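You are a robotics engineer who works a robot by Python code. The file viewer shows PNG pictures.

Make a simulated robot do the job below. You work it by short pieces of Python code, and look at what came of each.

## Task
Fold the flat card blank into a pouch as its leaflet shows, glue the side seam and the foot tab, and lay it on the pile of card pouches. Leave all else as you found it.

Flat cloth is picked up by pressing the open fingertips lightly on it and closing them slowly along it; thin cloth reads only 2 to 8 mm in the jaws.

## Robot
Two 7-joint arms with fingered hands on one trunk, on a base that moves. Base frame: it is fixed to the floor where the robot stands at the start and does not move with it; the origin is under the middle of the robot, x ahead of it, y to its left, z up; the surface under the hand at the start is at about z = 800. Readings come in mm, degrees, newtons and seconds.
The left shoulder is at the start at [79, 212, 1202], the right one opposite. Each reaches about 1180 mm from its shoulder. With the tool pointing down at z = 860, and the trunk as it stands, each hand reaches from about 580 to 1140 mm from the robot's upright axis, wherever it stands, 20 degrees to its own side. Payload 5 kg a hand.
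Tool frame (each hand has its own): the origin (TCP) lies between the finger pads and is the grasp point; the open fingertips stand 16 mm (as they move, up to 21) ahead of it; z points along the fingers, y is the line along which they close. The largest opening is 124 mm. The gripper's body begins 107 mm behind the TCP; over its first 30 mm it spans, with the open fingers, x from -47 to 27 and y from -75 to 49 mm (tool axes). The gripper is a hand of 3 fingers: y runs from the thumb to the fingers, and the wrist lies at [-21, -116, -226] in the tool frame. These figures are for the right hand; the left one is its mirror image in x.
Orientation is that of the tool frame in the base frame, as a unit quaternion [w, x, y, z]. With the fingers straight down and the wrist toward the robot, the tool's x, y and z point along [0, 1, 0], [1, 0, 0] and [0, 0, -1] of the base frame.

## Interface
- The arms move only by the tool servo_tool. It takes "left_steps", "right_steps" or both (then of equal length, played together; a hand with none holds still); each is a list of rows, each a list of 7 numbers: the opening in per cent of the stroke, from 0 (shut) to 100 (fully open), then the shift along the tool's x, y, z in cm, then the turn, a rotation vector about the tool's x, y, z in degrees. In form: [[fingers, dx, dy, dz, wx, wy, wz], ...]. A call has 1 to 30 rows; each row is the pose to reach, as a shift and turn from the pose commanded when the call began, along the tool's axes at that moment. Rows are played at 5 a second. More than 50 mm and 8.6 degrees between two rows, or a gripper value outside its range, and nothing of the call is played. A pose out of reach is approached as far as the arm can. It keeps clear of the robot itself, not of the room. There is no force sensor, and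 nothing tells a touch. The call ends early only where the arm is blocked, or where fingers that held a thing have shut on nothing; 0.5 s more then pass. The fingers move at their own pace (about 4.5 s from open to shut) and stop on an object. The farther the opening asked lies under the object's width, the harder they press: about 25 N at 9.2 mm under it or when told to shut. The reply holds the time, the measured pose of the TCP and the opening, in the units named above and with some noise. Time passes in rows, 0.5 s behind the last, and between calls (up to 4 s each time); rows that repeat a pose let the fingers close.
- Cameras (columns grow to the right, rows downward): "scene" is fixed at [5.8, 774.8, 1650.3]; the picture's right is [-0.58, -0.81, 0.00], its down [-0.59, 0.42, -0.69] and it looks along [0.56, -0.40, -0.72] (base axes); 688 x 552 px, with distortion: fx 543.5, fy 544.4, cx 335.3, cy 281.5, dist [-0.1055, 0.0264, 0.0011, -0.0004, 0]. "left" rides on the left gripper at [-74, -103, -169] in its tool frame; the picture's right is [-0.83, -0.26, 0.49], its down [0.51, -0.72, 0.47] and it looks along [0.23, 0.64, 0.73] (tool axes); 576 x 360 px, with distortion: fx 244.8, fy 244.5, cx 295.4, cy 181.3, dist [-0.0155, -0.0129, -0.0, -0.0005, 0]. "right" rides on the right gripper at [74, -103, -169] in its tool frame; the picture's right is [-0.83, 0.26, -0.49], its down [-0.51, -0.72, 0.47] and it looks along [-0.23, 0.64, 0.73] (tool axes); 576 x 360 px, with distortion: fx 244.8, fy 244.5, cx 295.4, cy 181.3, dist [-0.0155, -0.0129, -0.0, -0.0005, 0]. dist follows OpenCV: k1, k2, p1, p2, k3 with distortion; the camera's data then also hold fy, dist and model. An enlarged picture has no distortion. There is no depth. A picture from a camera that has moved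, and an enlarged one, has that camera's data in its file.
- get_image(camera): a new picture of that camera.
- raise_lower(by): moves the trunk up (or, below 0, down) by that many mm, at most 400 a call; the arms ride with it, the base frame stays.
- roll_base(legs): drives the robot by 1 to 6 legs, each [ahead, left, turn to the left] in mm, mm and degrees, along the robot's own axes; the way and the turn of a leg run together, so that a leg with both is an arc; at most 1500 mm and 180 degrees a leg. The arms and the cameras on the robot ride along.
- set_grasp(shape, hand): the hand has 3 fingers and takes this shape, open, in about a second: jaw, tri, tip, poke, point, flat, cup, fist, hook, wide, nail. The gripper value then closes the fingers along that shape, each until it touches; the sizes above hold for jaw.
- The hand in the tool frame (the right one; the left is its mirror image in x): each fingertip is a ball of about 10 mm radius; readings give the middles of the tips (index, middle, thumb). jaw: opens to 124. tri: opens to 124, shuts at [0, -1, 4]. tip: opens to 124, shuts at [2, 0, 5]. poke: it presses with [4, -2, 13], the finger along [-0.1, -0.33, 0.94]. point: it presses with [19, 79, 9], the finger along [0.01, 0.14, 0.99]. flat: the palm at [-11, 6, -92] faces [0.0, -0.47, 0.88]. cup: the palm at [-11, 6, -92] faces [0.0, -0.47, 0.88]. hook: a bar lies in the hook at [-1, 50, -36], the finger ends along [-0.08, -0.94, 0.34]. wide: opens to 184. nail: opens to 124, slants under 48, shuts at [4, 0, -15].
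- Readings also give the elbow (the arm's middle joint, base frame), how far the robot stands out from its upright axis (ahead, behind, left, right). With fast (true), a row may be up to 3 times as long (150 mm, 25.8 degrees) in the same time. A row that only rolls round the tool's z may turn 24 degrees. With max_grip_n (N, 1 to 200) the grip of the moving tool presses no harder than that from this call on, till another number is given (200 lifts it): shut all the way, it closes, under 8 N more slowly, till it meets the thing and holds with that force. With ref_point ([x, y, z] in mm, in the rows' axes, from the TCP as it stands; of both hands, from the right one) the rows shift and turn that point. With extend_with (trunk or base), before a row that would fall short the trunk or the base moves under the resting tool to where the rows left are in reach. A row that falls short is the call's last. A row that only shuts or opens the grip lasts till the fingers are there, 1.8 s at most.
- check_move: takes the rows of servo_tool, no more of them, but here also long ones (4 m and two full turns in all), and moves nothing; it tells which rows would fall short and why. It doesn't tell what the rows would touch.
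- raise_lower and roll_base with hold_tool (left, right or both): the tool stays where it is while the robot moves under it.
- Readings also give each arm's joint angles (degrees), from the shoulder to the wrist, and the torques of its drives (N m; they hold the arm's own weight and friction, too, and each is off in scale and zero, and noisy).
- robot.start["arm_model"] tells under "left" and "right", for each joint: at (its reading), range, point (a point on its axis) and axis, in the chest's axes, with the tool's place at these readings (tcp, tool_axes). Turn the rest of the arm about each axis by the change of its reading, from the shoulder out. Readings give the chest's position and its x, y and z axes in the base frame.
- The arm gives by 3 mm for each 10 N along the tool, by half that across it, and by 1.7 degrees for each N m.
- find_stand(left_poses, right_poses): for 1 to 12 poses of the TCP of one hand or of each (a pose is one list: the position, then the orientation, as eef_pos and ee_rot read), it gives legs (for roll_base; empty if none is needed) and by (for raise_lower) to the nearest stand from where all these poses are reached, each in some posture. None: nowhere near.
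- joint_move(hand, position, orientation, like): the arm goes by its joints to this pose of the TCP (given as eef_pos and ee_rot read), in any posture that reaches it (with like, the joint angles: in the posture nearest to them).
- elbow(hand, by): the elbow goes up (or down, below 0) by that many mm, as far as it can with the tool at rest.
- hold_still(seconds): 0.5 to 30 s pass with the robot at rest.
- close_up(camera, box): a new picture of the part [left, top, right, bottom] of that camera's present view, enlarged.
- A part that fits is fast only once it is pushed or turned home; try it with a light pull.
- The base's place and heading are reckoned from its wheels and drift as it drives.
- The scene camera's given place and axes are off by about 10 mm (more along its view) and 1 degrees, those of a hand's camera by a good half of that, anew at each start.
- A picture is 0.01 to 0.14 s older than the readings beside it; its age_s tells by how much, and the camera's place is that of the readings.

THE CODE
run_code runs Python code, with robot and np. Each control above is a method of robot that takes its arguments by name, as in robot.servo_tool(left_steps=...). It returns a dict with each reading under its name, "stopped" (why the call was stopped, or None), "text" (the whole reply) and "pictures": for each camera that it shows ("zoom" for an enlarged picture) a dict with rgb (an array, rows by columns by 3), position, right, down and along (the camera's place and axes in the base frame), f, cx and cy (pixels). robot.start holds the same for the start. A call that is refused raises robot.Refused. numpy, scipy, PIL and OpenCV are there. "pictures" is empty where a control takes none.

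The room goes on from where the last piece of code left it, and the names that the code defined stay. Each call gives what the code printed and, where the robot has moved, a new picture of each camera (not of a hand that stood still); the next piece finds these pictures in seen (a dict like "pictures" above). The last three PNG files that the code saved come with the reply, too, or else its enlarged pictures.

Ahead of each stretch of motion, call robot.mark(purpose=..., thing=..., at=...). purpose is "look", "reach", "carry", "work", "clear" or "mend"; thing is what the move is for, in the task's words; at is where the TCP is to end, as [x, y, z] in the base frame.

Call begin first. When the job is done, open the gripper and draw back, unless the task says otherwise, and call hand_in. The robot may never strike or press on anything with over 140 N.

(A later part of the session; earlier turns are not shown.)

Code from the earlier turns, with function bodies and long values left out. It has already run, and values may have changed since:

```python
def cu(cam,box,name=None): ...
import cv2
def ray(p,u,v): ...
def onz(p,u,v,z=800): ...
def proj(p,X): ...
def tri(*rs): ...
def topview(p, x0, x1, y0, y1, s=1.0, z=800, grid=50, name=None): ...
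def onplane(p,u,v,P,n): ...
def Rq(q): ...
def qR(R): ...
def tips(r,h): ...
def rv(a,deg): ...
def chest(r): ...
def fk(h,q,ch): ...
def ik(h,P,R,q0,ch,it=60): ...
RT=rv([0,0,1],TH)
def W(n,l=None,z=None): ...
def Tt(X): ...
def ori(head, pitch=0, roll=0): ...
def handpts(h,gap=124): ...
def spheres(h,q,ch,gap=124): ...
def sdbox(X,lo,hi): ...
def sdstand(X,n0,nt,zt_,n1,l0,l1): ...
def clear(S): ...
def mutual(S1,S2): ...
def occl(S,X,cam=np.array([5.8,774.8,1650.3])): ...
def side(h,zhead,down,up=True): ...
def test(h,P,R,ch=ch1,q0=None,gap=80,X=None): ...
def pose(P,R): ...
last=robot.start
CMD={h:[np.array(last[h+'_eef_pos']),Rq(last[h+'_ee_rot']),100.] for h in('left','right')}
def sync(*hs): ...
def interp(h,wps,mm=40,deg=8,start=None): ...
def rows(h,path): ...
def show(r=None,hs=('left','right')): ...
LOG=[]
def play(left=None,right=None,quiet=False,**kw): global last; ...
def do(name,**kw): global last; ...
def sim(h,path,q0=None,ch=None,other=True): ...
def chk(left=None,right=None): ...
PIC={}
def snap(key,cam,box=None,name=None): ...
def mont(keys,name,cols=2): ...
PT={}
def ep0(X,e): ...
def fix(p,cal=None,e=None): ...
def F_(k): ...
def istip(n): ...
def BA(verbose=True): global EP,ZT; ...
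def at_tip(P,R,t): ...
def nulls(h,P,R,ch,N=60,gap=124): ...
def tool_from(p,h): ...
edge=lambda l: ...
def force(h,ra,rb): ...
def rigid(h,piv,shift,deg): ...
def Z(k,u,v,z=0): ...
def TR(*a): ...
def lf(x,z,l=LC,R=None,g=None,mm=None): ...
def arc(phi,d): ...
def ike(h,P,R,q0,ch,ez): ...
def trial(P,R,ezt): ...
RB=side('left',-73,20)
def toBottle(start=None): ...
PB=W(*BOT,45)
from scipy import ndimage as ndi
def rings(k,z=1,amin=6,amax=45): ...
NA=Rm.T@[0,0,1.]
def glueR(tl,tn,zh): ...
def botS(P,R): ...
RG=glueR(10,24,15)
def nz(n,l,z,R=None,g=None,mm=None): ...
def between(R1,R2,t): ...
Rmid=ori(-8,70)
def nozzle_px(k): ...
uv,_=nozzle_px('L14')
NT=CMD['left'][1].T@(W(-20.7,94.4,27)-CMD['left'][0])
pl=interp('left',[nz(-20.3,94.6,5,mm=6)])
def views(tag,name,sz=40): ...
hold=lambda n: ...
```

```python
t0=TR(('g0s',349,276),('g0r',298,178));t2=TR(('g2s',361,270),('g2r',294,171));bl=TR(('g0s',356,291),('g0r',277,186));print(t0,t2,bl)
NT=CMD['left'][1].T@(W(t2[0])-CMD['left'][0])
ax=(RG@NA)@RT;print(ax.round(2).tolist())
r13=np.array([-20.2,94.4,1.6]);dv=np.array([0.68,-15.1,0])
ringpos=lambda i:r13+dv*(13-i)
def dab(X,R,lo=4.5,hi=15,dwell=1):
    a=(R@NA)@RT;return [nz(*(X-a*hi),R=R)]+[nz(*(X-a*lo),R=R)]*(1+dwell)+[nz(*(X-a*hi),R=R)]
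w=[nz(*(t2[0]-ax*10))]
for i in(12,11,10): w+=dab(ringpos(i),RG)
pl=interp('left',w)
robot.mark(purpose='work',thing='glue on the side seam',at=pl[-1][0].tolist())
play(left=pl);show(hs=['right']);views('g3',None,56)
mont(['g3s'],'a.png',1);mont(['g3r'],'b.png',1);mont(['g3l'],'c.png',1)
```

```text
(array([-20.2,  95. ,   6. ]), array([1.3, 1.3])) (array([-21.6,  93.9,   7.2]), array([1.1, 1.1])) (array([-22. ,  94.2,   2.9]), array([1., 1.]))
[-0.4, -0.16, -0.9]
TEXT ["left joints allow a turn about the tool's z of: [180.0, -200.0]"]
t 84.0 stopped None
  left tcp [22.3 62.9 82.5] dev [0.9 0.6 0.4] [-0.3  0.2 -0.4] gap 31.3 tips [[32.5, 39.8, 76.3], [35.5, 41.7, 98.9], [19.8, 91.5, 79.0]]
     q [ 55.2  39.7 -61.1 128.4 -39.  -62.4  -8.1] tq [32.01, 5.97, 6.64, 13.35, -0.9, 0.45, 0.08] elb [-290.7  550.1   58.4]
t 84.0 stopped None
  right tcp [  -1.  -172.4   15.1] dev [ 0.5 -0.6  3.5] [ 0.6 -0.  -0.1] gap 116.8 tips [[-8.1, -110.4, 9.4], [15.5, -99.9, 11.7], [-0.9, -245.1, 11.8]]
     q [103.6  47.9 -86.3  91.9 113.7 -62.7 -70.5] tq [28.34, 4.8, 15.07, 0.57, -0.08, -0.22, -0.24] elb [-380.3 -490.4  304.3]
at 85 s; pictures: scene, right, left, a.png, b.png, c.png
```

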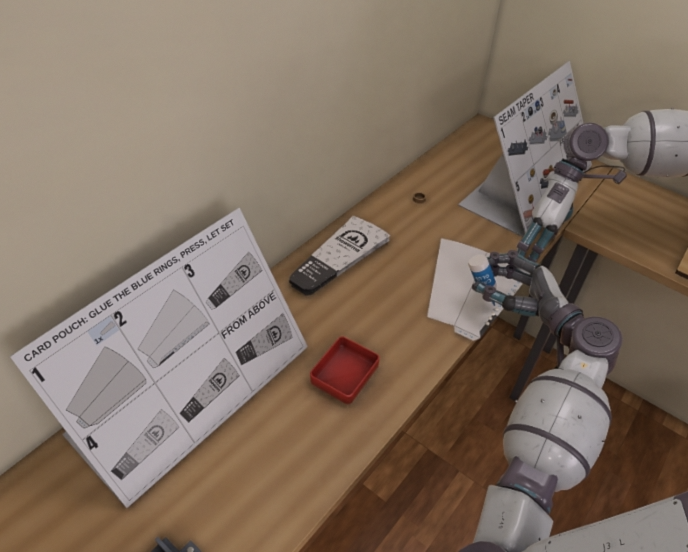

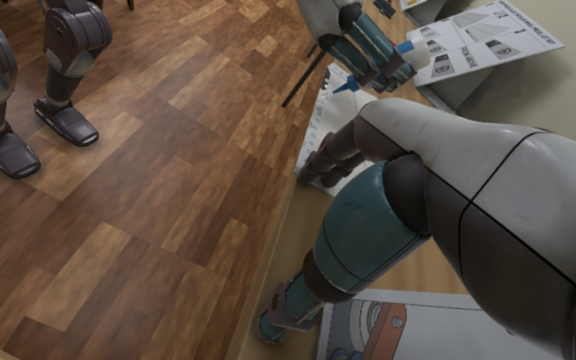

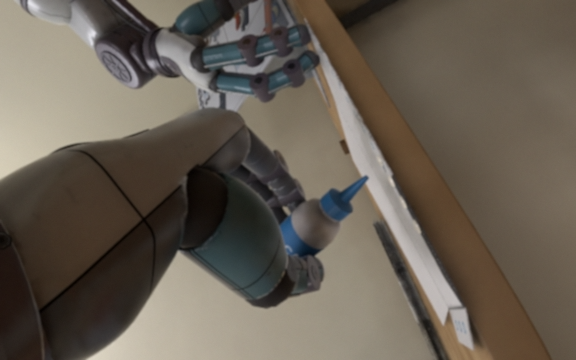

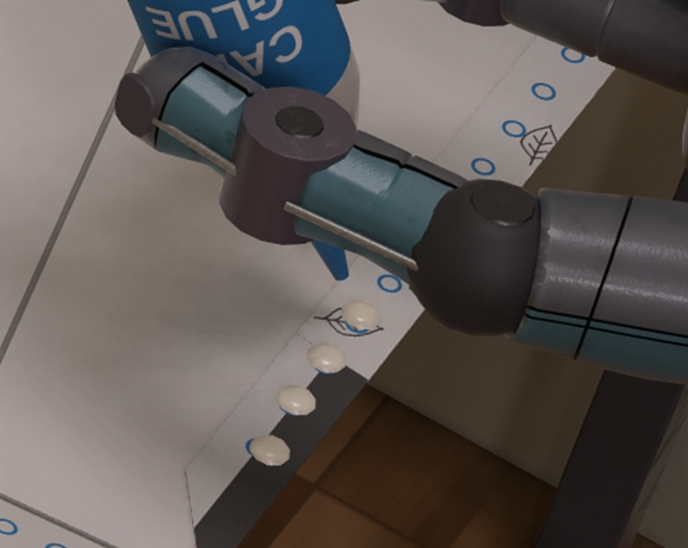

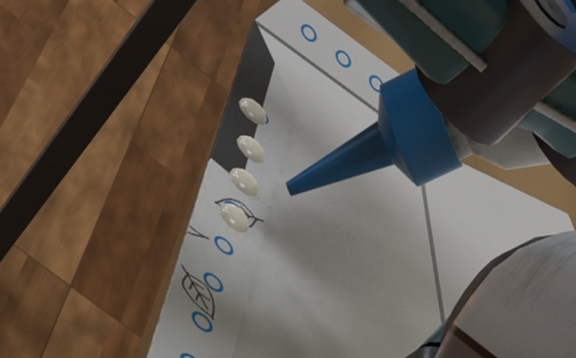

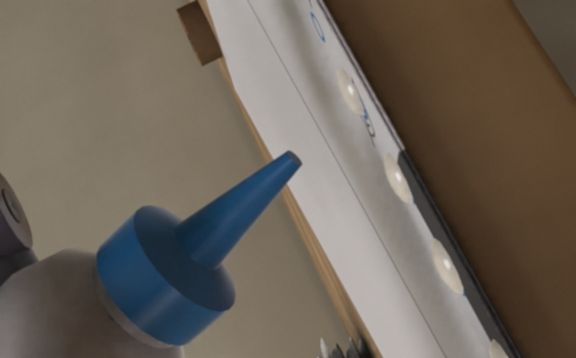

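```python
print(rings('g3s',1.6),[ringpos(i) for i in(9,6,4)])
off=np.array([0.2,0.8,0])
Rs={5:glueR(14,22,13),4:glueR(19,19,10),3:glueR(25,16,7),2:glueR(31,13,4),1:glueR(37,10,1)}
w=[]
for i in range(9,0,-1): w+=dab(ringpos(i)+off,Rs.get(i,RG),hi=15 if i>3 else 17)
pl=interp('left',w,deg=8.4);print(len(pl),len(w))
ch=chest(last);SR=spheres('right',last['right_joint angles'],ch);sim('left',pl);print('bottle',min(mutual(botS(P,R),SR) for P,R,g in pl))
txt=robot.check_move(left_steps=rows('left',pl[-24:]))['text'];print(txt)
assert txt.startswith('every')
robot.mark(purpose='work',thing='glue on the side seam',at=pl[-1][0].tolist())
play(left=pl[:20],quiet=True);play(left=pl[20:]);show(hs=['right'])
snap('R17','right',[270,70,380,190],'a.png');views('g4',None,56);mont(['g4r'],'b.png',1);snap('S17','scene',[440,250,550,345],'c.png')
```

```text
[[-14.  -55.5  10.4]
 [-14.6 -41.3  21.5]
 [-15.3 -26.2  21. ]
 [-15.7 -11.   20.6]
 [-17.6  34.1  21.4]
 [-18.9  51.    6.5]
 [  7.5 148.6   7.2]] [array([-17.5,  34. ,   1.6]), array([-15.4, -11.3,   1.6]), array([-14.1, -41.5,   1.6])]
37 36
sim left 37 rows err 0 q [ 49.9  27.4 -63.9 109.6 -93.3 -56.3  43.4] {'table': (28, 34), 'other': (17, 34)}
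bottle 6
every row is in reach
left fingertips at the last pose, as now bent (base frame): [[443.0, -31.0, 885.0], [436.0, -19.0, 904.0], [430.0, 14.0, 860.0]]
TEXT ["left joints allow a turn about the tool's z of: [100.0, -190.0]"]
TEXT ["left joints allow a turn about the tool's z of: [190.0, -140.0]"]
t 93.4 stopped None
  left tcp [  4.4 -33.4  75.4] dev [ 0.2 -0.7 -0.3] [-0.2  0.1 -0.3] gap 32.9 tips [[10.8, -56.6, 85.3], [5.0, -42.9, 104.4], [8.1, -8.5, 57.1]]
     q [ 49.6  27.7 -63.6 109.9 -93.1 -55.9  43.5] tq [31.84, 2.36, 4.85, 14.92, -0.72, -0.31, -0.01] elb [-330.1  472.1   -3.3]
t 93.4 stopped None
  right tcp [  -1.4 -171.8   14. ] dev [0.1 0.  2.4] [ 0.7  0.1 -0.1] gap 117.3 tips [[-8.2, -110.8, 7.6], [15.1, -99.3, 10.7], [-1.3, -244.5, 10.6]]
     q [103.5  47.8 -86.3  91.8 113.8 -62.7 -70.6] tq [27.8, 6.81, 15.91, -0.27, -0.18, -0.09, -0.14] elb [-380.3 -490.4  304.3]
at 94 s; pictures: scene, left, a.png, b.png, c.png
```

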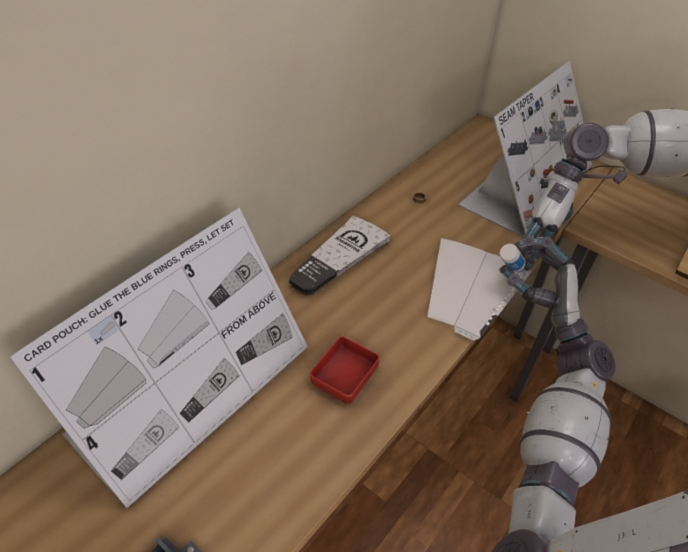

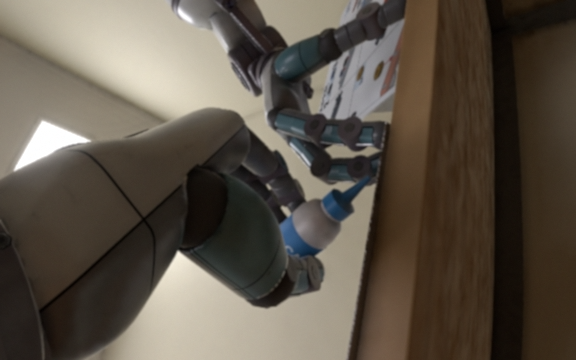

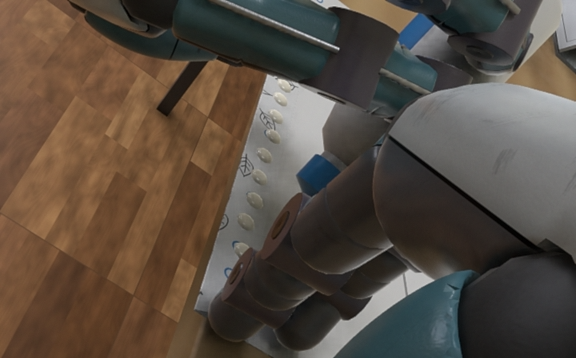

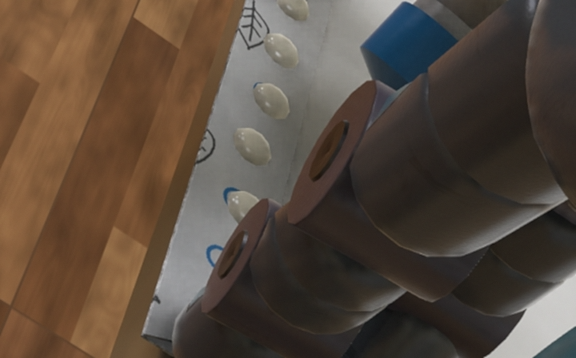

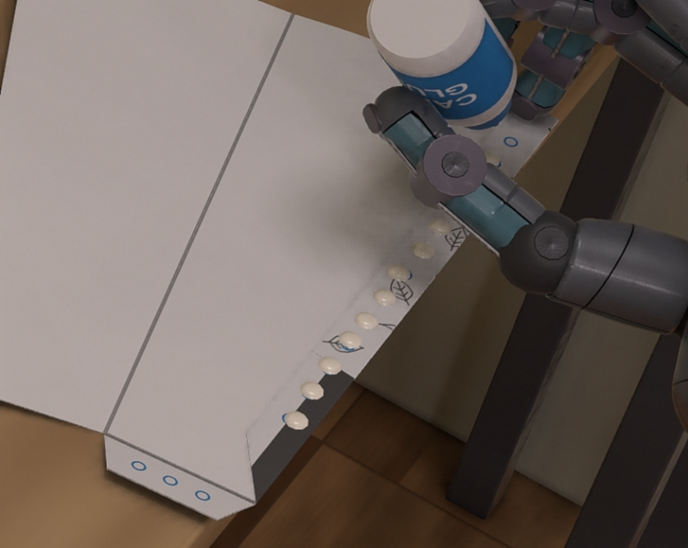

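```python
R1=glueR(31,11,2)
w=dab(ringpos(1)+[-1.8,0.8,0],R1,lo=3,hi=17,dwell=2);pl=interp('left',w[:1]+w,deg=8.4);print('bottle',min(mutual(botS(P,R),SR) for P,R,g in pl))
robot.mark(purpose='work',thing='glue on the side seam',at=pl[-1][0].tolist())
play(left=pl);snap('S18','scene',[490,255,550,303],'a.png');rr=rings('S18',1.6);print(rr)
bare=[x for x in rr if np.hypot(x[0]+12.3,x[1]+86.7)<4 and x[2]>17]
if not bare:
    TABR=[np.array(x) for x in[(-15.5,145.9,2.5),(-3.5,147.7,2.5),(8.2,149.4,2.5)]]
    w=[nz(-8,-40,30,R=R1),nz(*(TABR[0]-ax*26+[0,-12,0])),nz(*(TABR[0]-ax*19))]
    for X in TABR: d=dab(X,RG,lo=4.2);w+=d[:1]+d
    pl=interp('left',w,mm=35)
    robot.mark(purpose='work',thing='glue on the foot tab',at=pl[-1][0].tolist())
    play(left=pl);show(hs=['right'])
    snap('S19','scene',[440,250,550,345],'b.png');snap('R19','right',[280,55,390,175],'c.png')
```

```text
bottle 4
TEXT ["left joints allow a turn about the tool's z of: [180.0, -150.0]"]
t 96.3 stopped None
  left tcp [  5.  -40.3  80.8] dev [0.5 0.6 0.4] [-0.2  0.1 -0.1] gap 32.1 tips [[11.7, -64.4, 88.0], [7.6, -53.4, 107.5], [8.7, -15.3, 66.8]]
     q [ 49.5  27.7 -62.5 112.2 -86.9 -51.9  34.2] tq [30.9, 2.2, 4.5, 14.86, -0.7, -0.22, 0.01] elb [-331.   473.6   -4.5]
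[]
TEXT ["left joints allow a turn about the tool's z of: [170.0, -220.0]"]
t 101.7 stopped None
  left tcp [ 47.8 162.9  81.7] dev [-0.1  0.4 -1.3] [-0.3  0.1 -0.1] gap 32.1 tips [[58.1, 139.9, 75.5], [60.0, 141.3, 98.2], [44.4, 191.9, 78.4]]
     q [ 51.8  53.1 -56.3 130.3 -38.7 -55.    1.2] tq [28.56, 12.07, 7.21, 11.79, -0.82, 0.3, -0.02] elb [-321.1  648.1  122.5]
t 101.7 stopped None
  right tcp [  -0.4 -171.5   14.2] dev [1.1 0.3 2.6] [ 0.7 -0.1 -0.2] gap 116.8 tips [[-7.4, -109.6, 8.7], [16.1, -100.3, 12.0], [-0.4, -244.2, 10.8]]
     q [103.5  47.8 -86.4  91.9 113.7 -62.7 -70.5] tq [27.19, 5.11, 16.5, 0.64, 0.43, -0.16, -0.35] elb [-380.3 -490.4  304.3]
at 102 s; pictures: scene, left, a.png, b.png, c.png
```

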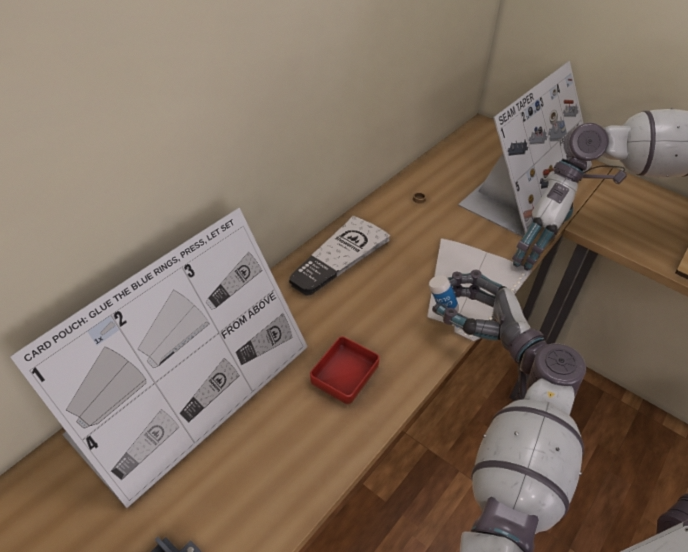

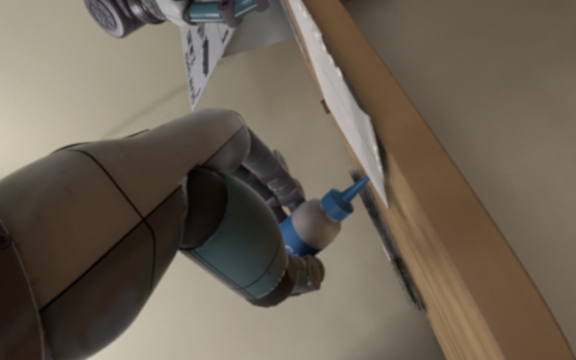

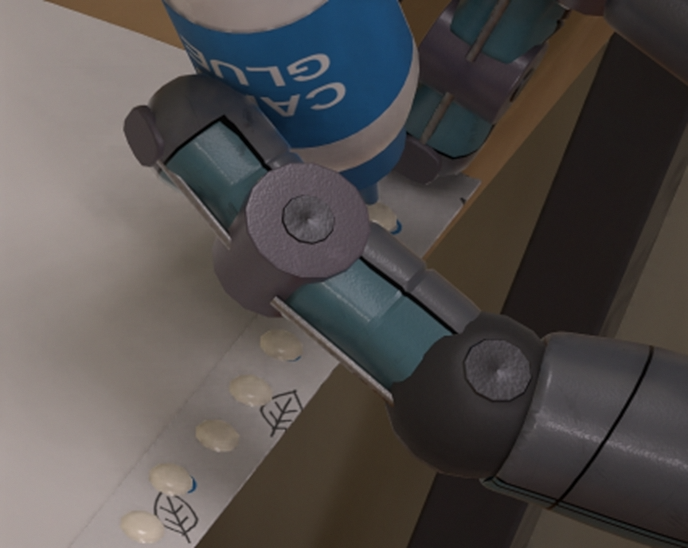

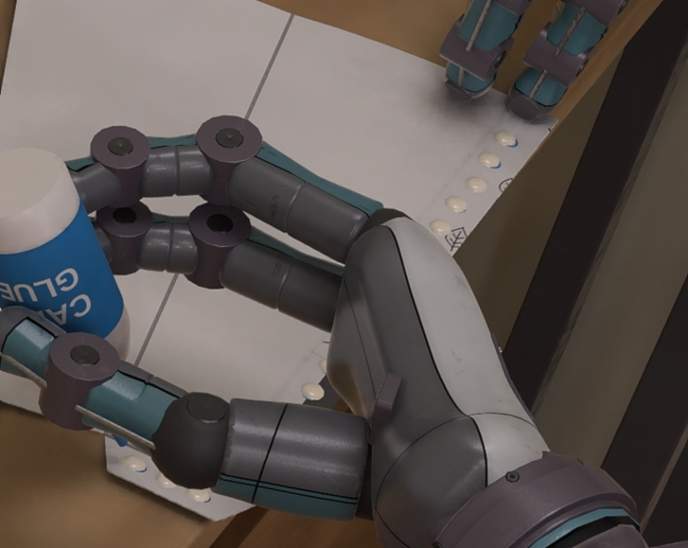

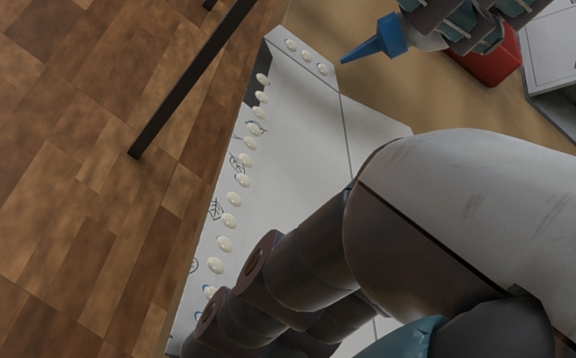

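```python
LM=np.array([16,71.3,5.1]);LI=np.array([-8.5,70.7,3.7])
Rlow=ori(2,52,-3)
pl1=interp('left',[(CMD['left'][0]+[0,0,25],between(RG,Rmid,.08)),(W(30,150,135),Rmid),(W(190,50,170),between(RB,Rmid,.4)),(PB-RB[:,2]*130+[0,0,42],RB),(PB+[0,0,22],RB,0,35),(PB+[0,0,5],RB,0,9),(PB+[0,0,-1],RB,0,3)],mm=44,deg=8.5)
Pw=at_tip(W(-58,-101,30),Rlow,LM)
pl2=interp('left',[(PB-RB[:,2]*130,RB,68,35),(W(200,55,150),side('left',-55,26),85),(W(30,95,145),ori(-5,40,-30),100),(W(-95,40,45),ori(-1,48,-8)),(Pw,Rlow,100,36)],mm=46,deg=8.3,start=(PB,RB,52))
q=sim('left',pl1);sim('left',pl2,q0=q);print(np.array([LI,LM])@Rlow.T@RT)
robot.mark(purpose='carry',thing='glue bottle',at=PB.tolist())
play(left=pl1);snap('S20','scene',[390,120,480,200])
robot.mark(purpose='clear',thing='glue bottle',at=(PB-RB[:,2]*130).tolist())
r=play(left=interp('left',[(None,None,52)]))
assert r['left_finger_gap']>52
robot.mark(purpose='reach',thing='side seam flap',at=Pw.tolist())
play(left=pl2,max_grip_n=200);show(hs=['right'])
snap('S21','scene',[390,120,480,200],'a.png');snap('S22','scene',[415,225,570,350],'b.png');snap('R22','right',[230,90,390,220],'c.png')
```

```text
sim left 32 rows err 0 q [ 80.2  -0.1 -38.9  48.9   7.2 -19.1 100.2] {'table': (18, 31), 'wall': (41, 27), 'taper': (30, 27), 'ring': (25, 31), 'other': (56, 31)}
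sim left 24 rows err 0 q [ 43.2   8.1 -67.7 108.3 -72.1 -86.9  77.5] {'table': (30, 0), 'wall': (33, 0), 'taper': (22, 0), 'ring': (38, 0), 'other': (26, 22)}
[[46.6 -4.1 53.8]
 [47.2 20.4 52.1]]
TEXT ["left joints allow a turn about the tool's z of: [320.0, -120.0]"]
TEXT ["left joints allow a turn about the tool's z of: [50.0, -80.0]"]
t 110.0 stopped None
  left tcp [ 354.2 -245.4   46.9] dev [0.3 0.2 2.9] [-0.2 -0.2  0. ] gap 33.6 tips [[379.7, -244.8, 52.1], [377.9, -237.2, 30.7], [327.3, -256.5, 47.0]]
     q [ 79.5  -1.2 -36.   48.6   8.2 -18.8  96.2] tq [62.23, -4.43, 2.51, 14.79, 0.33, 1.23, -0.16] elb [-169.5  204.   120.2]
TEXT ["left joints allow a turn about the tool's z of: [50.0, -80.0]"]
t 111.7 stopped None
  left tcp [ 353.5 -246.6   45.3] dev [-0.4 -1.1  1.3] [-0.2  0.1  0.1] gap 62.0 tips [[394.7, -241.8, 51.7], [394.3, -234.2, 30.0], [313.5, -263.1, 44.1]]
     q [ 79.5  -1.2 -36.   48.6   8.2 -18.9  96.2] tq [65.33, -3.8, 1.67, 16.08, 0.52, 1.39, -0.16] elb [-169.5  204.   114.6]
TEXT ["left joints allow a turn about the tool's z of: [310.0, -110.0]"]
t 117.2 stopped None
  left tcp [-106.  -123.4  -21.5] dev [-0.7 -1.9  0.6] [-0.  -0.4 -0. ] gap 117.9 tips [[-59.6, -126.7, 30.3], [-59.5, -101.9, 31.0], [-148.5, -127.7, -80.3]]
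     q [ 43.2   7.7 -67.7 108.  -72.6 -86.8  77.6] tq [22.48, -6.49, 1.14, 15.79, -0.88, 0.61, 0.04] elb [-405.6  323.7  -60.8]
t 117.2 stopped None
  right tcp [  -1.9 -170.6   16.3] dev [-0.4  1.3  4.7] [ 0.9  0.  -0.2] gap 115.6 tips [[-9.1, -111.0, 11.5], [14.6, -99.4, 14.4], [-2.0, -243.2, 12.6]]
     q [103.5  47.8 -86.3  91.9 113.9 -62.7 -70.5] tq [28.32, 6.66, 15.85, -1.8, -0.64, -0.58, -0.25] elb [-379.6 -487.7  304.2]
at 118 s; pictures: scene, left, a.png, b.png, c.png
```

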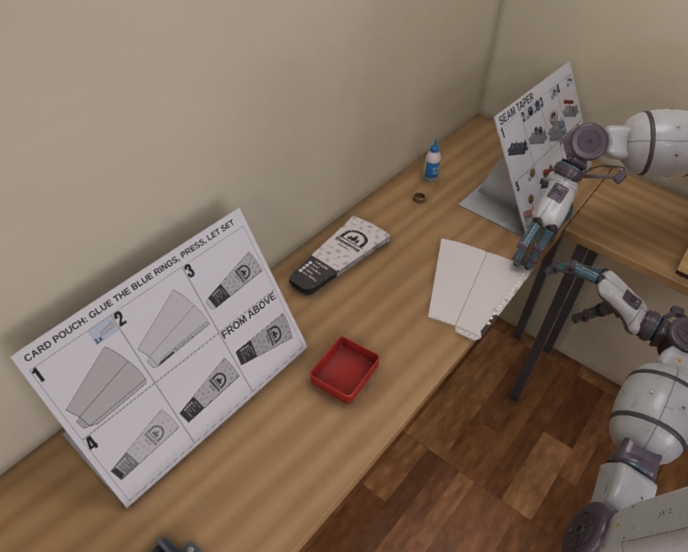

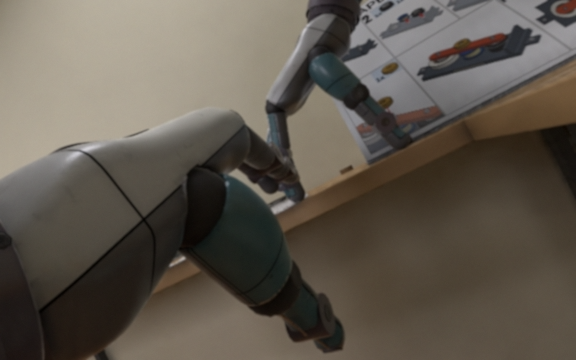

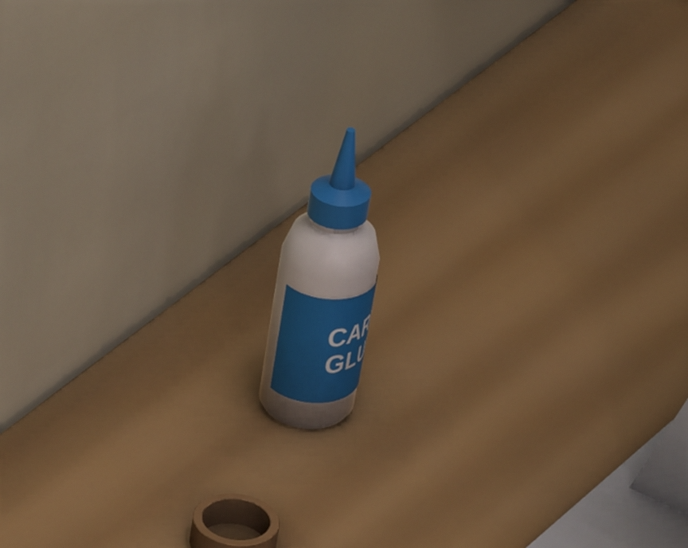

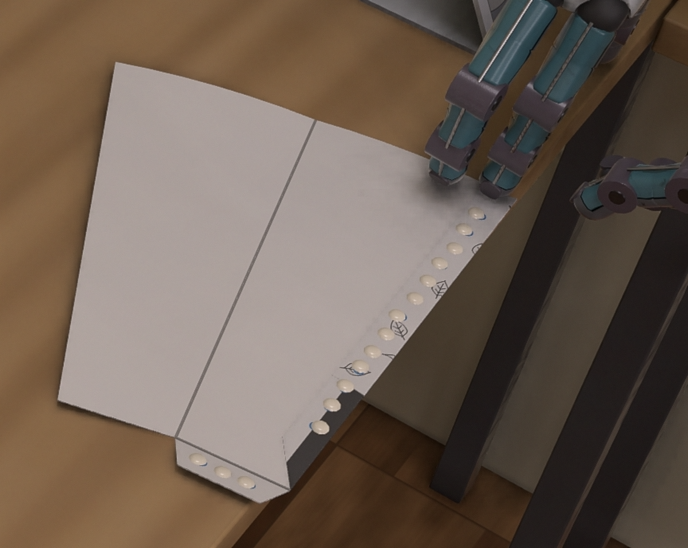

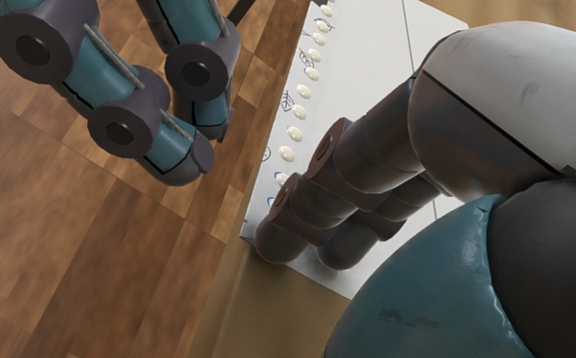

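```python
BL0={k:Tt(PT[k]) for k in 'ABCDEFGHIJ'}
def blank(k,**uv):
    A=np.array([BL0[n][:2] for n in uv]);B=np.array([Z(k,*uv[n],BL0[n][2])[:2] for n in uv]);a=A-A.mean(0);b=B-B.mean(0)
    th=np.degrees(np.arctan2((a[:,0]*b[:,1]-a[:,1]*b[:,0]).sum(),(a*b).sum()));R=rv([0,0,1],th)
    out={n:R@(v-np.r_[A.mean(0),0])+np.r_[B.mean(0),0] for n,v in BL0.items()};print('blank rot',round(th,2),'res',np.abs(np.array([out[n][:2] for n in uv])-B).max().round(1),{n:out[n].round(1).tolist() for n in 'ABCFIJ'});return out
BL=blank('S22',B=(315,120),I=(176,437),F=(289,490),C=(514,201));print(Z('S22',116,63,6.6),Z('S22',58,400,4.1))
RTH=np.array([0,-72,2.2]);Rlift=ori(104,2,0)
def edgept(BL,d=50):
    e=BL['J']-BL['A'];e/=np.linalg.norm(e);no=np.array([e[1],-e[0],0]);return BL['A']+e*d,no/np.linalg.norm(no)
E0,no=edgept(BL);print(E0,no)
Pc=CMD['right'][0];Ph=at_tip(W(E0+no*24+[0,0,18]),Rlift,RTH)
pr=interp('right',[(Pc+RT@[0,1,7],),(Pc+RT@[-5,2,24],None,None,4.5),(Pc+RT@[-3,5,42],None,None,10),(W(22,-60,68),None,None,40),(Ph+RT@[-20,-5,22],Rlift,None,42),(Ph,Rlift,None,16)])
sim('right',pr);chk(right=pr)
robot.mark(purpose='reach',thing='front panel of the blank',at=Ph.tolist())
play(right=pr);print(last['right_fingertips'])
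snap('S23','scene',[415,225,570,350],'a.png');snap('R23','right',[100,150,400,360],'b.png');snap('L23','left',[240,150,360,240],'c.png')
```

```text
blank rot 5.18 res 1.5 {'A': [191.0, -57.1, 6.6], 'B': [88.8, -96.6, 0.0], 'C': [-20.5, -113.3, 0.0], 'F': [-31.7, 133.3, 0.1], 'I': [24.8, 142.4, 0.2], 'J': [77.6, 162.7, 4.1]}
[190.2 -56.4   6.6] [ 77.3 162.6   4.1]
[168.  -12.6   6.1] [0.9 0.5 0. ]
sim right 17 rows err 0 q [107.4   7.4 -85.3  48.8 117.5 -76.5 -82.5] {'table': (5, 0), 'side': (42, 0), 'taper': (30, 14), 'sideobj': (-31, 0), 'other': (23, 4)}
every row is in reach
right fingertips at the last pose, as now bent (base frame): [[538.0, 176.0, 825.0], [554.0, 197.0, 826.0], [605.0, 63.0, 824.0]]
TEXT ["right joints allow a turn about the tool's z of: [240.0, -30.0]"]
t 124.1 stopped None
  right tcp [172.1  69.1  29.4] dev [0.2 1.  0.6] [-0.1  0.2 -0.1] gap 118.1 tips [[148.7, 131.1, 26.2], [170.7, 142.2, 27.4], [189.6, -1.3, 25.0]]
     q [107.3   7.3 -84.7  48.6 117.  -76.9 -82.2] tq [39.44, 1.44, 15.55, 0.31, 1.58, -0.24, -0.17] elb [-183.  -223.4  300.6]
[[7.9, 65.7, 5.5], [-16.1, 71.2, 4.4], [-0.1, -72.7, 1.9]]
at 125 s; pictures: scene, right, a.png, b.png, c.png
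```

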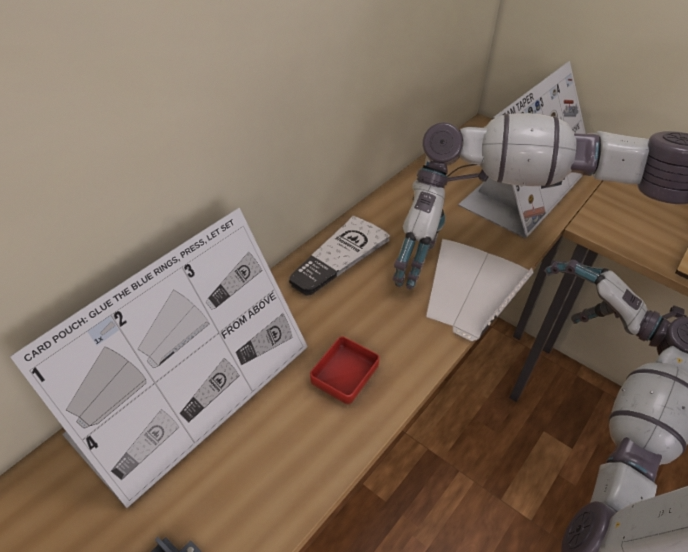

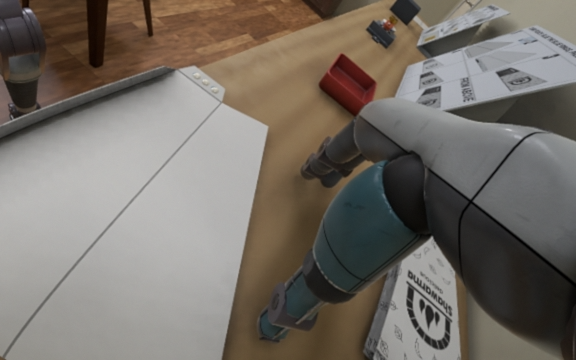

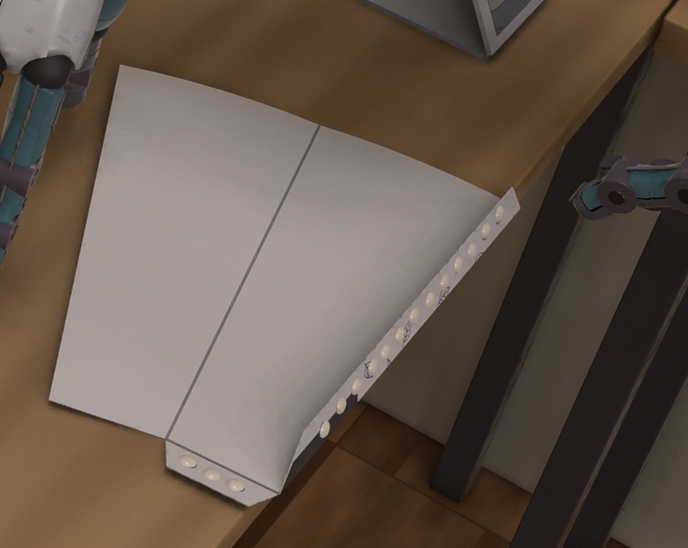

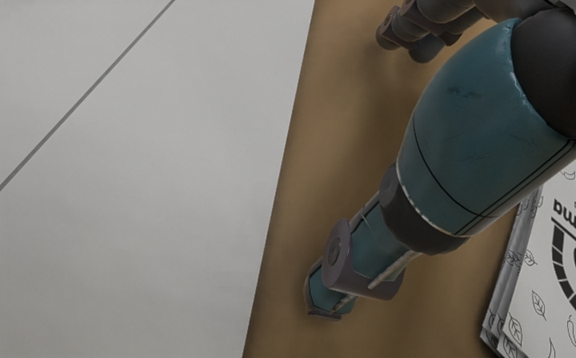

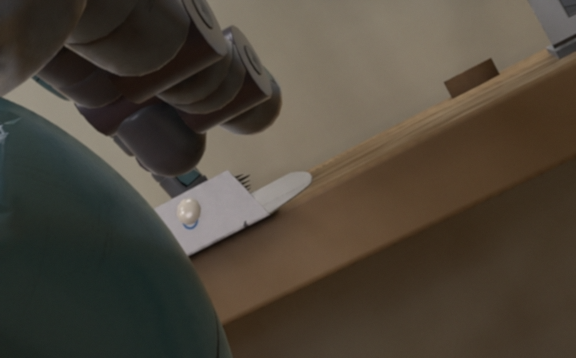

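```python
UV23=dict(B=(319,124),I=(166,439),F=(279,494),C=(520,207),A=(119,65),J=(49,400))
BL=blank('S23',**UV23);Dp=TR(('L23',228,171),('S23',512,187));print(Dp)
Dl=Tt(onplane(F_('L23'),228,171,W(Dp[0]),RT[:,0]));dot=Tt(onplane(F_('L23'),188,210,W(Dp[0]-[3,0,0]),RT[:,0]));print(Dl,dot)
def track(k0,uv,k1,names,r=18,s=60):
    a=PIC[k0]['rgb'];b=PIC[k1]['rgb'];out={}
    for n in names:
        u,v=map(int,uv[n]);T=a[v-r:v+r+1,u-r:u+r+1];u0,v0=max(0,u-s),max(0,v-s)
        m=cv2.matchTemplate(np.ascontiguousarray(b[v0:v+s,u0:u+s]),np.ascontiguousarray(T),cv2.TM_CCOEFF_NORMED);_,sc,_,loc=cv2.minMaxLoc(m)
        if sc>.8: out[n]=(u0+loc[0]+r,v0+loc[1]+r)
    return out
hn=BL['C'][0]-0.3;lh=Dl[1]+4.2;print('hn,lh',hn,lh);assert abs(lh+101)<6
def lm(x,z,l=None,R=None):
    R=Rlow if R is None else R;return (at_tip(W(hn-x,lh if l is None else l,z),R,LM),R)
pl=interp('left',[lm(14,30),lm(0,28.5),lm(-2,25.5),lm(-6.5,23.5),lm(-11,20.5),lm(-14.5,16.7),lm(-16.5,12.7),lm(-17,9),lm(-17,5),lm(-17,2.5)])
robot.mark(purpose='work',thing='side seam flap',at=pl[-1][0].tolist())
play(left=pl);snap('S24','scene',[415,225,570,350],'a.png')
uv=track('S23',UV23,'S24','ABIJ');print(uv);assert len(uv)>=3
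BL=blank('S24',**uv);tipM=Tt(tips(last,'left'))[1];print('finger rel C',tipM-BL['C'])
assert 5<tipM[0]-BL['C'][0]<18 and 4<tipM[1]-BL['C'][1]<17 and tipM[2]<12.5
E0,no=edgept(BL);hs=BL['I']-BL['B'];hs[2]=0;hs/=np.linalg.norm(hs);hr=np.array([hs[1],-hs[0],0]);ez=np.array([0,0,1.])
s0=(E0-BL['B'])@hs;H0=BL['B']+hs*s0;rho=np.linalg.norm(E0-H0);th0=np.degrees(np.arcsin(E0[2]/rho));print(s0,rho,th0)
rad=lambda t:hr*np.cos(np.radians(t))+ez*np.sin(np.radians(t));back=lambda t:rad(t-90)
RTH=np.array(last['right_fingertips'][2]);off0=no*9.3+ez*4.6
def th_pt(t,pre): return H0+rad(t)*(rho-pre)+off0
w=[(at_tip(W(th_pt(th0,0)+no*6),Rlift,RTH),Rlift,None,9)]+[(at_tip(W(th_pt(t,p)),Rlift,RTH),Rlift) for t,p in[(th0,-3),(th0,0.5),(th0,3),(5,3.8),(7,4.2),(10,4.5),(14,4.8),(19,5),(25,5.2),(32,5.5)]]
pr=interp('right',w)
robot.mark(purpose='work',thing='front panel of the blank',at=pr[-1][0].tolist())
play(right=pr);show(hs=['left']);print(last['right_fingertips'])
snap('S25','scene',[415,225,570,350],'b.png');snap('R25','right',[180,250,356,360],'c.png')
```

```text
blank rot 3.88 res 1.4 {'A': [188.6, -57.4, 6.6], 'B': [85.5, -94.6, 0.0], 'C': [-24.2, -108.8, 0.0], 'F': [-29.7, 138.0, 0.1], 'I': [27.0, 145.7, 0.2], 'J': [80.2, 164.9, 4.1]}
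(array([ -19.3, -100.8,   17.3]), array([0.3, 0.3]))
[ -19.3 -100.6   17. ] [-22.3 -84.3  12.1]
hn,lh -24.462242452964592 -96.37086006697233
TEXT ["left joints allow a turn about the tool's z of: [230.0, -120.0]"]
t 127.5 stopped None
  left tcp [ -54.3 -116.1  -48.4] dev [0.4 0.7 1.2] [ 0.  -0.7 -0.1] gap 117.6 tips [[-7.9, -121.0, 7.5], [-7.1, -95.5, 7.8], [-96.5, -120.2, -107.5]]
     q [ 45.1   9.  -64.8 103.  -70.3 -82.5  81.9] tq [22.57, -4.6, 0.9, 12.49, 0.24, 0.15, -0.01] elb [-388.6  329.1  -55. ]
{'A': (115, 65), 'B': (315, 123), 'I': (166, 439), 'J': (48, 400)}
blank rot 4.3 res 1.3 {'A': [190.2, -55.9, 6.6], 'B': [87.5, -93.9, 0.0], 'C': [-22.1, -108.8, 0.0], 'F': [-29.4, 137.9, 0.1], 'I': [27.2, 146.1, 0.2], 'J': [80.2, 165.6, 4.1]}
finger rel C [15.  13.4  7.7]
60.649908614365195 98.43930531607305 3.567581768596321
TEXT ["right joints allow a turn about the tool's z of: [230.0, -100.0]"]
t 130.7 stopped None
  right tcp [140.   60.2  56.8] dev [ 0.1  1.5 -1.5] [-0.2  0.1 -0.1] gap 117.1 tips [[116.5, 122.3, 53.4], [138.5, 133.3, 54.6], [157.4, -10.2, 52.6]]
     q [109.1  13.5 -86.1  60.7 117.9 -74.4 -76.5] tq [37.14, 0.64, 17.58, 0.31, 1.68, -0.31, -0.03] elb [-192.9 -272.8  313.1]
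t 130.7 stopped None
  left tcp [ -54.4 -115.8  -45.9] dev [0.3 0.9 3.7] [-0.1 -0.7 -0.2] gap 117.6 tips [[-6.8, -120.8, 9.7], [-7.4, -96.3, 6.7], [-96.1, -120.3, -104.3]]
     q [ 45.2   9.  -64.7 103.3 -70.1 -82.5  81.6] tq [19.44, -5.31, 0.29, 11.15, 1.05, 0.05, 0.07] elb [-385.9  330.3  -53.2]
[[7.9, 65.7, 5.5], [-16.1, 71.2, 4.4], [-0.1, -72.7, 1.9]]
at 131 s; pictures: scene, right, left, a.png, b.png, c.png
```

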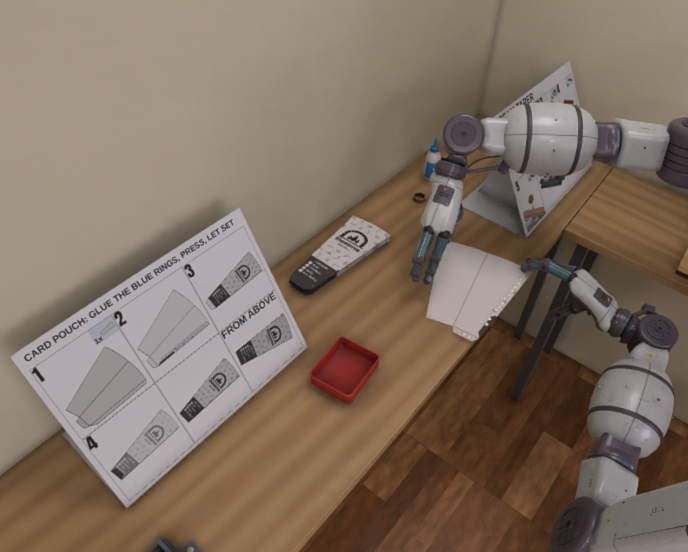

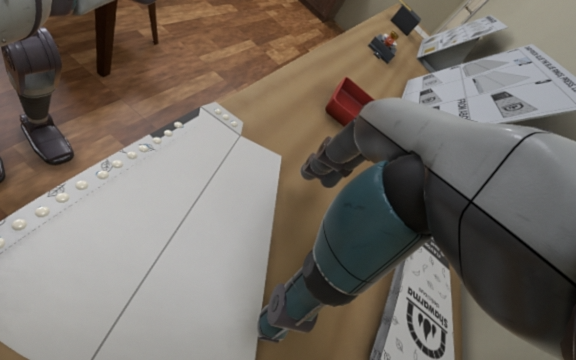

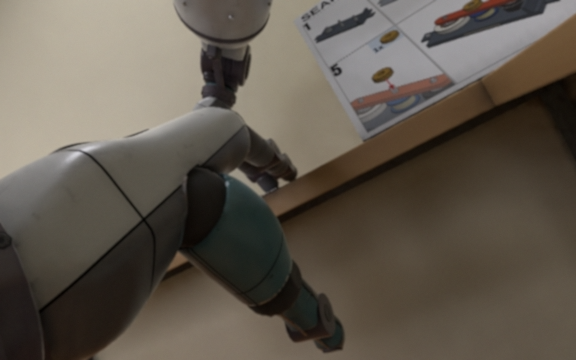

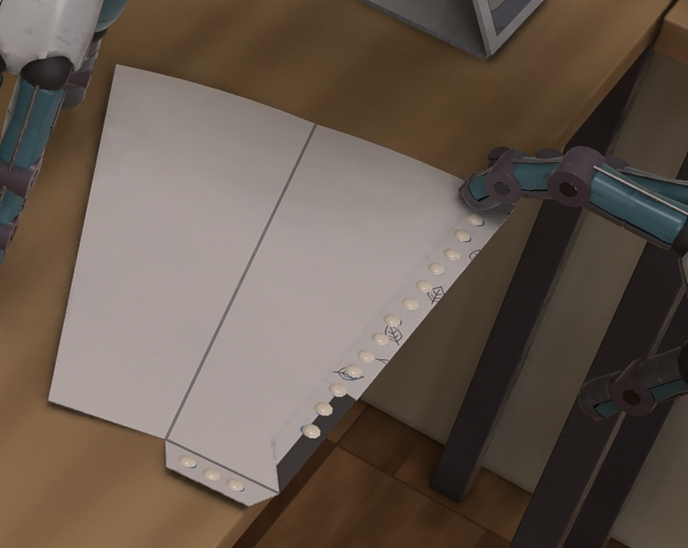

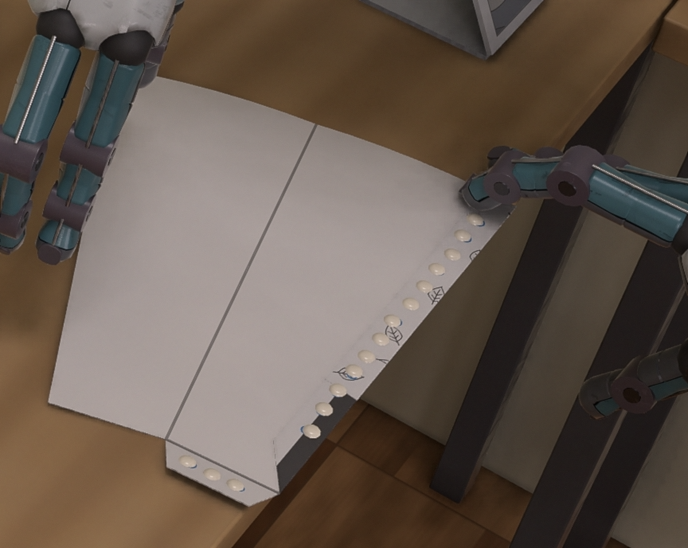

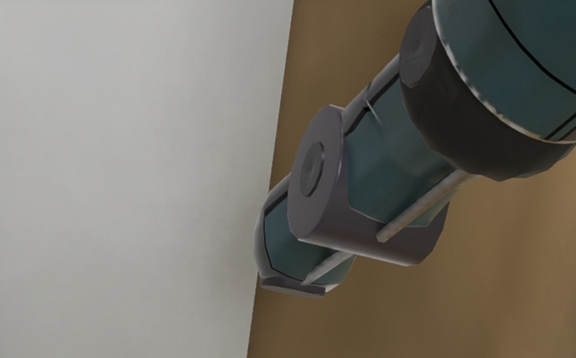

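```python
snap('R26','right');print('J',TR(('R26',281,156),('S25',48,403)))
E0,no=edgept(BL,35);HD=np.degrees(np.arctan2(no[1],no[0]));Rn=ori(HD,-3.5)
Ph=at_tip(W(E0+no*24+[0,0,13]),Rn,[4,33,-12])
robot.mark(purpose='mend',thing='front panel of the blank',at=Ph.tolist())
do('set_grasp',shape='nail',hand='right');print(last['right_fingertips'],last['right_finger_gap'])
CMD['right'][2]=37.
pr=interp('right',[(Ph+[0,0,38],Rn,37)],deg=7)+[]
pr+=interp('right',[(Ph+[0,0,14],Rn,37)],mm=8,start=pr[-1]);sim('right',pr)
play(right=pr);print(last['right_fingertips']);show(hs=['left'])
snap('S27','scene',[405,205,485,270],'a.png');snap('R27','right',[240,170,360,260],'b.png');snap('S27b','scene',[415,225,570,350],'c.png')
```

```text
J (array([ 80.7, 165. ,   1.2]), array([0.2, 0.2]))
[[1.2, 70.3, 2.4], [-13.3, -3.2, -50.9], [-0.1, -72.7, 1.9]] 118.6
sim right 15 rows err 0 q [ 115.    27.  -100.5   84.    72.9  -45.6   25.1] {'table': (7, 14), 'taper': (34, 2)}
TEXT ["right joints allow a turn about the tool's z of: [170.0, -110.0]"]
t 137.9 stopped None
  right tcp [166.7 -30.4  22. ] dev [-1.1  2.  -1.3] [-0.1  0.1  0.1] gap 45.1 tips [[195.5, -12.6, 33.9], [172.6, -41.4, 79.1], [135.6, -42.7, 40.7]]
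     q [ 118.2   26.2 -106.2   84.    75.2  -42.1   26.8] tq [37.72, 3.79, 19.38, -2.66, -0.55, 0.84, -0.13] elb [-239.2 -364.8  383.3]
[[3.0, 32.9, -14.0], [-12.6, -3.2, -57.0], [2.8, -34.4, -16.6]]
t 137.9 stopped None
  left tcp [ -54.  -116.1  -45.7] dev [0.6 0.7 3.9] [ 0.  -0.8 -0.2] gap 116.6 tips [[-8.4, -121.4, 8.5], [-7.0, -95.8, 8.5], [-95.7, -120.5, -104.2]]
     q [ 45.4   9.2 -65.2 102.9 -69.9 -82.8  82.1] tq [18.47, -4.41, 0.01, 10.84, 1.43, 0.06, -0.06] elb [-383.8  329.8  -52.3]
at 139 s; pictures: scene, right, a.png, b.png, c.png
```

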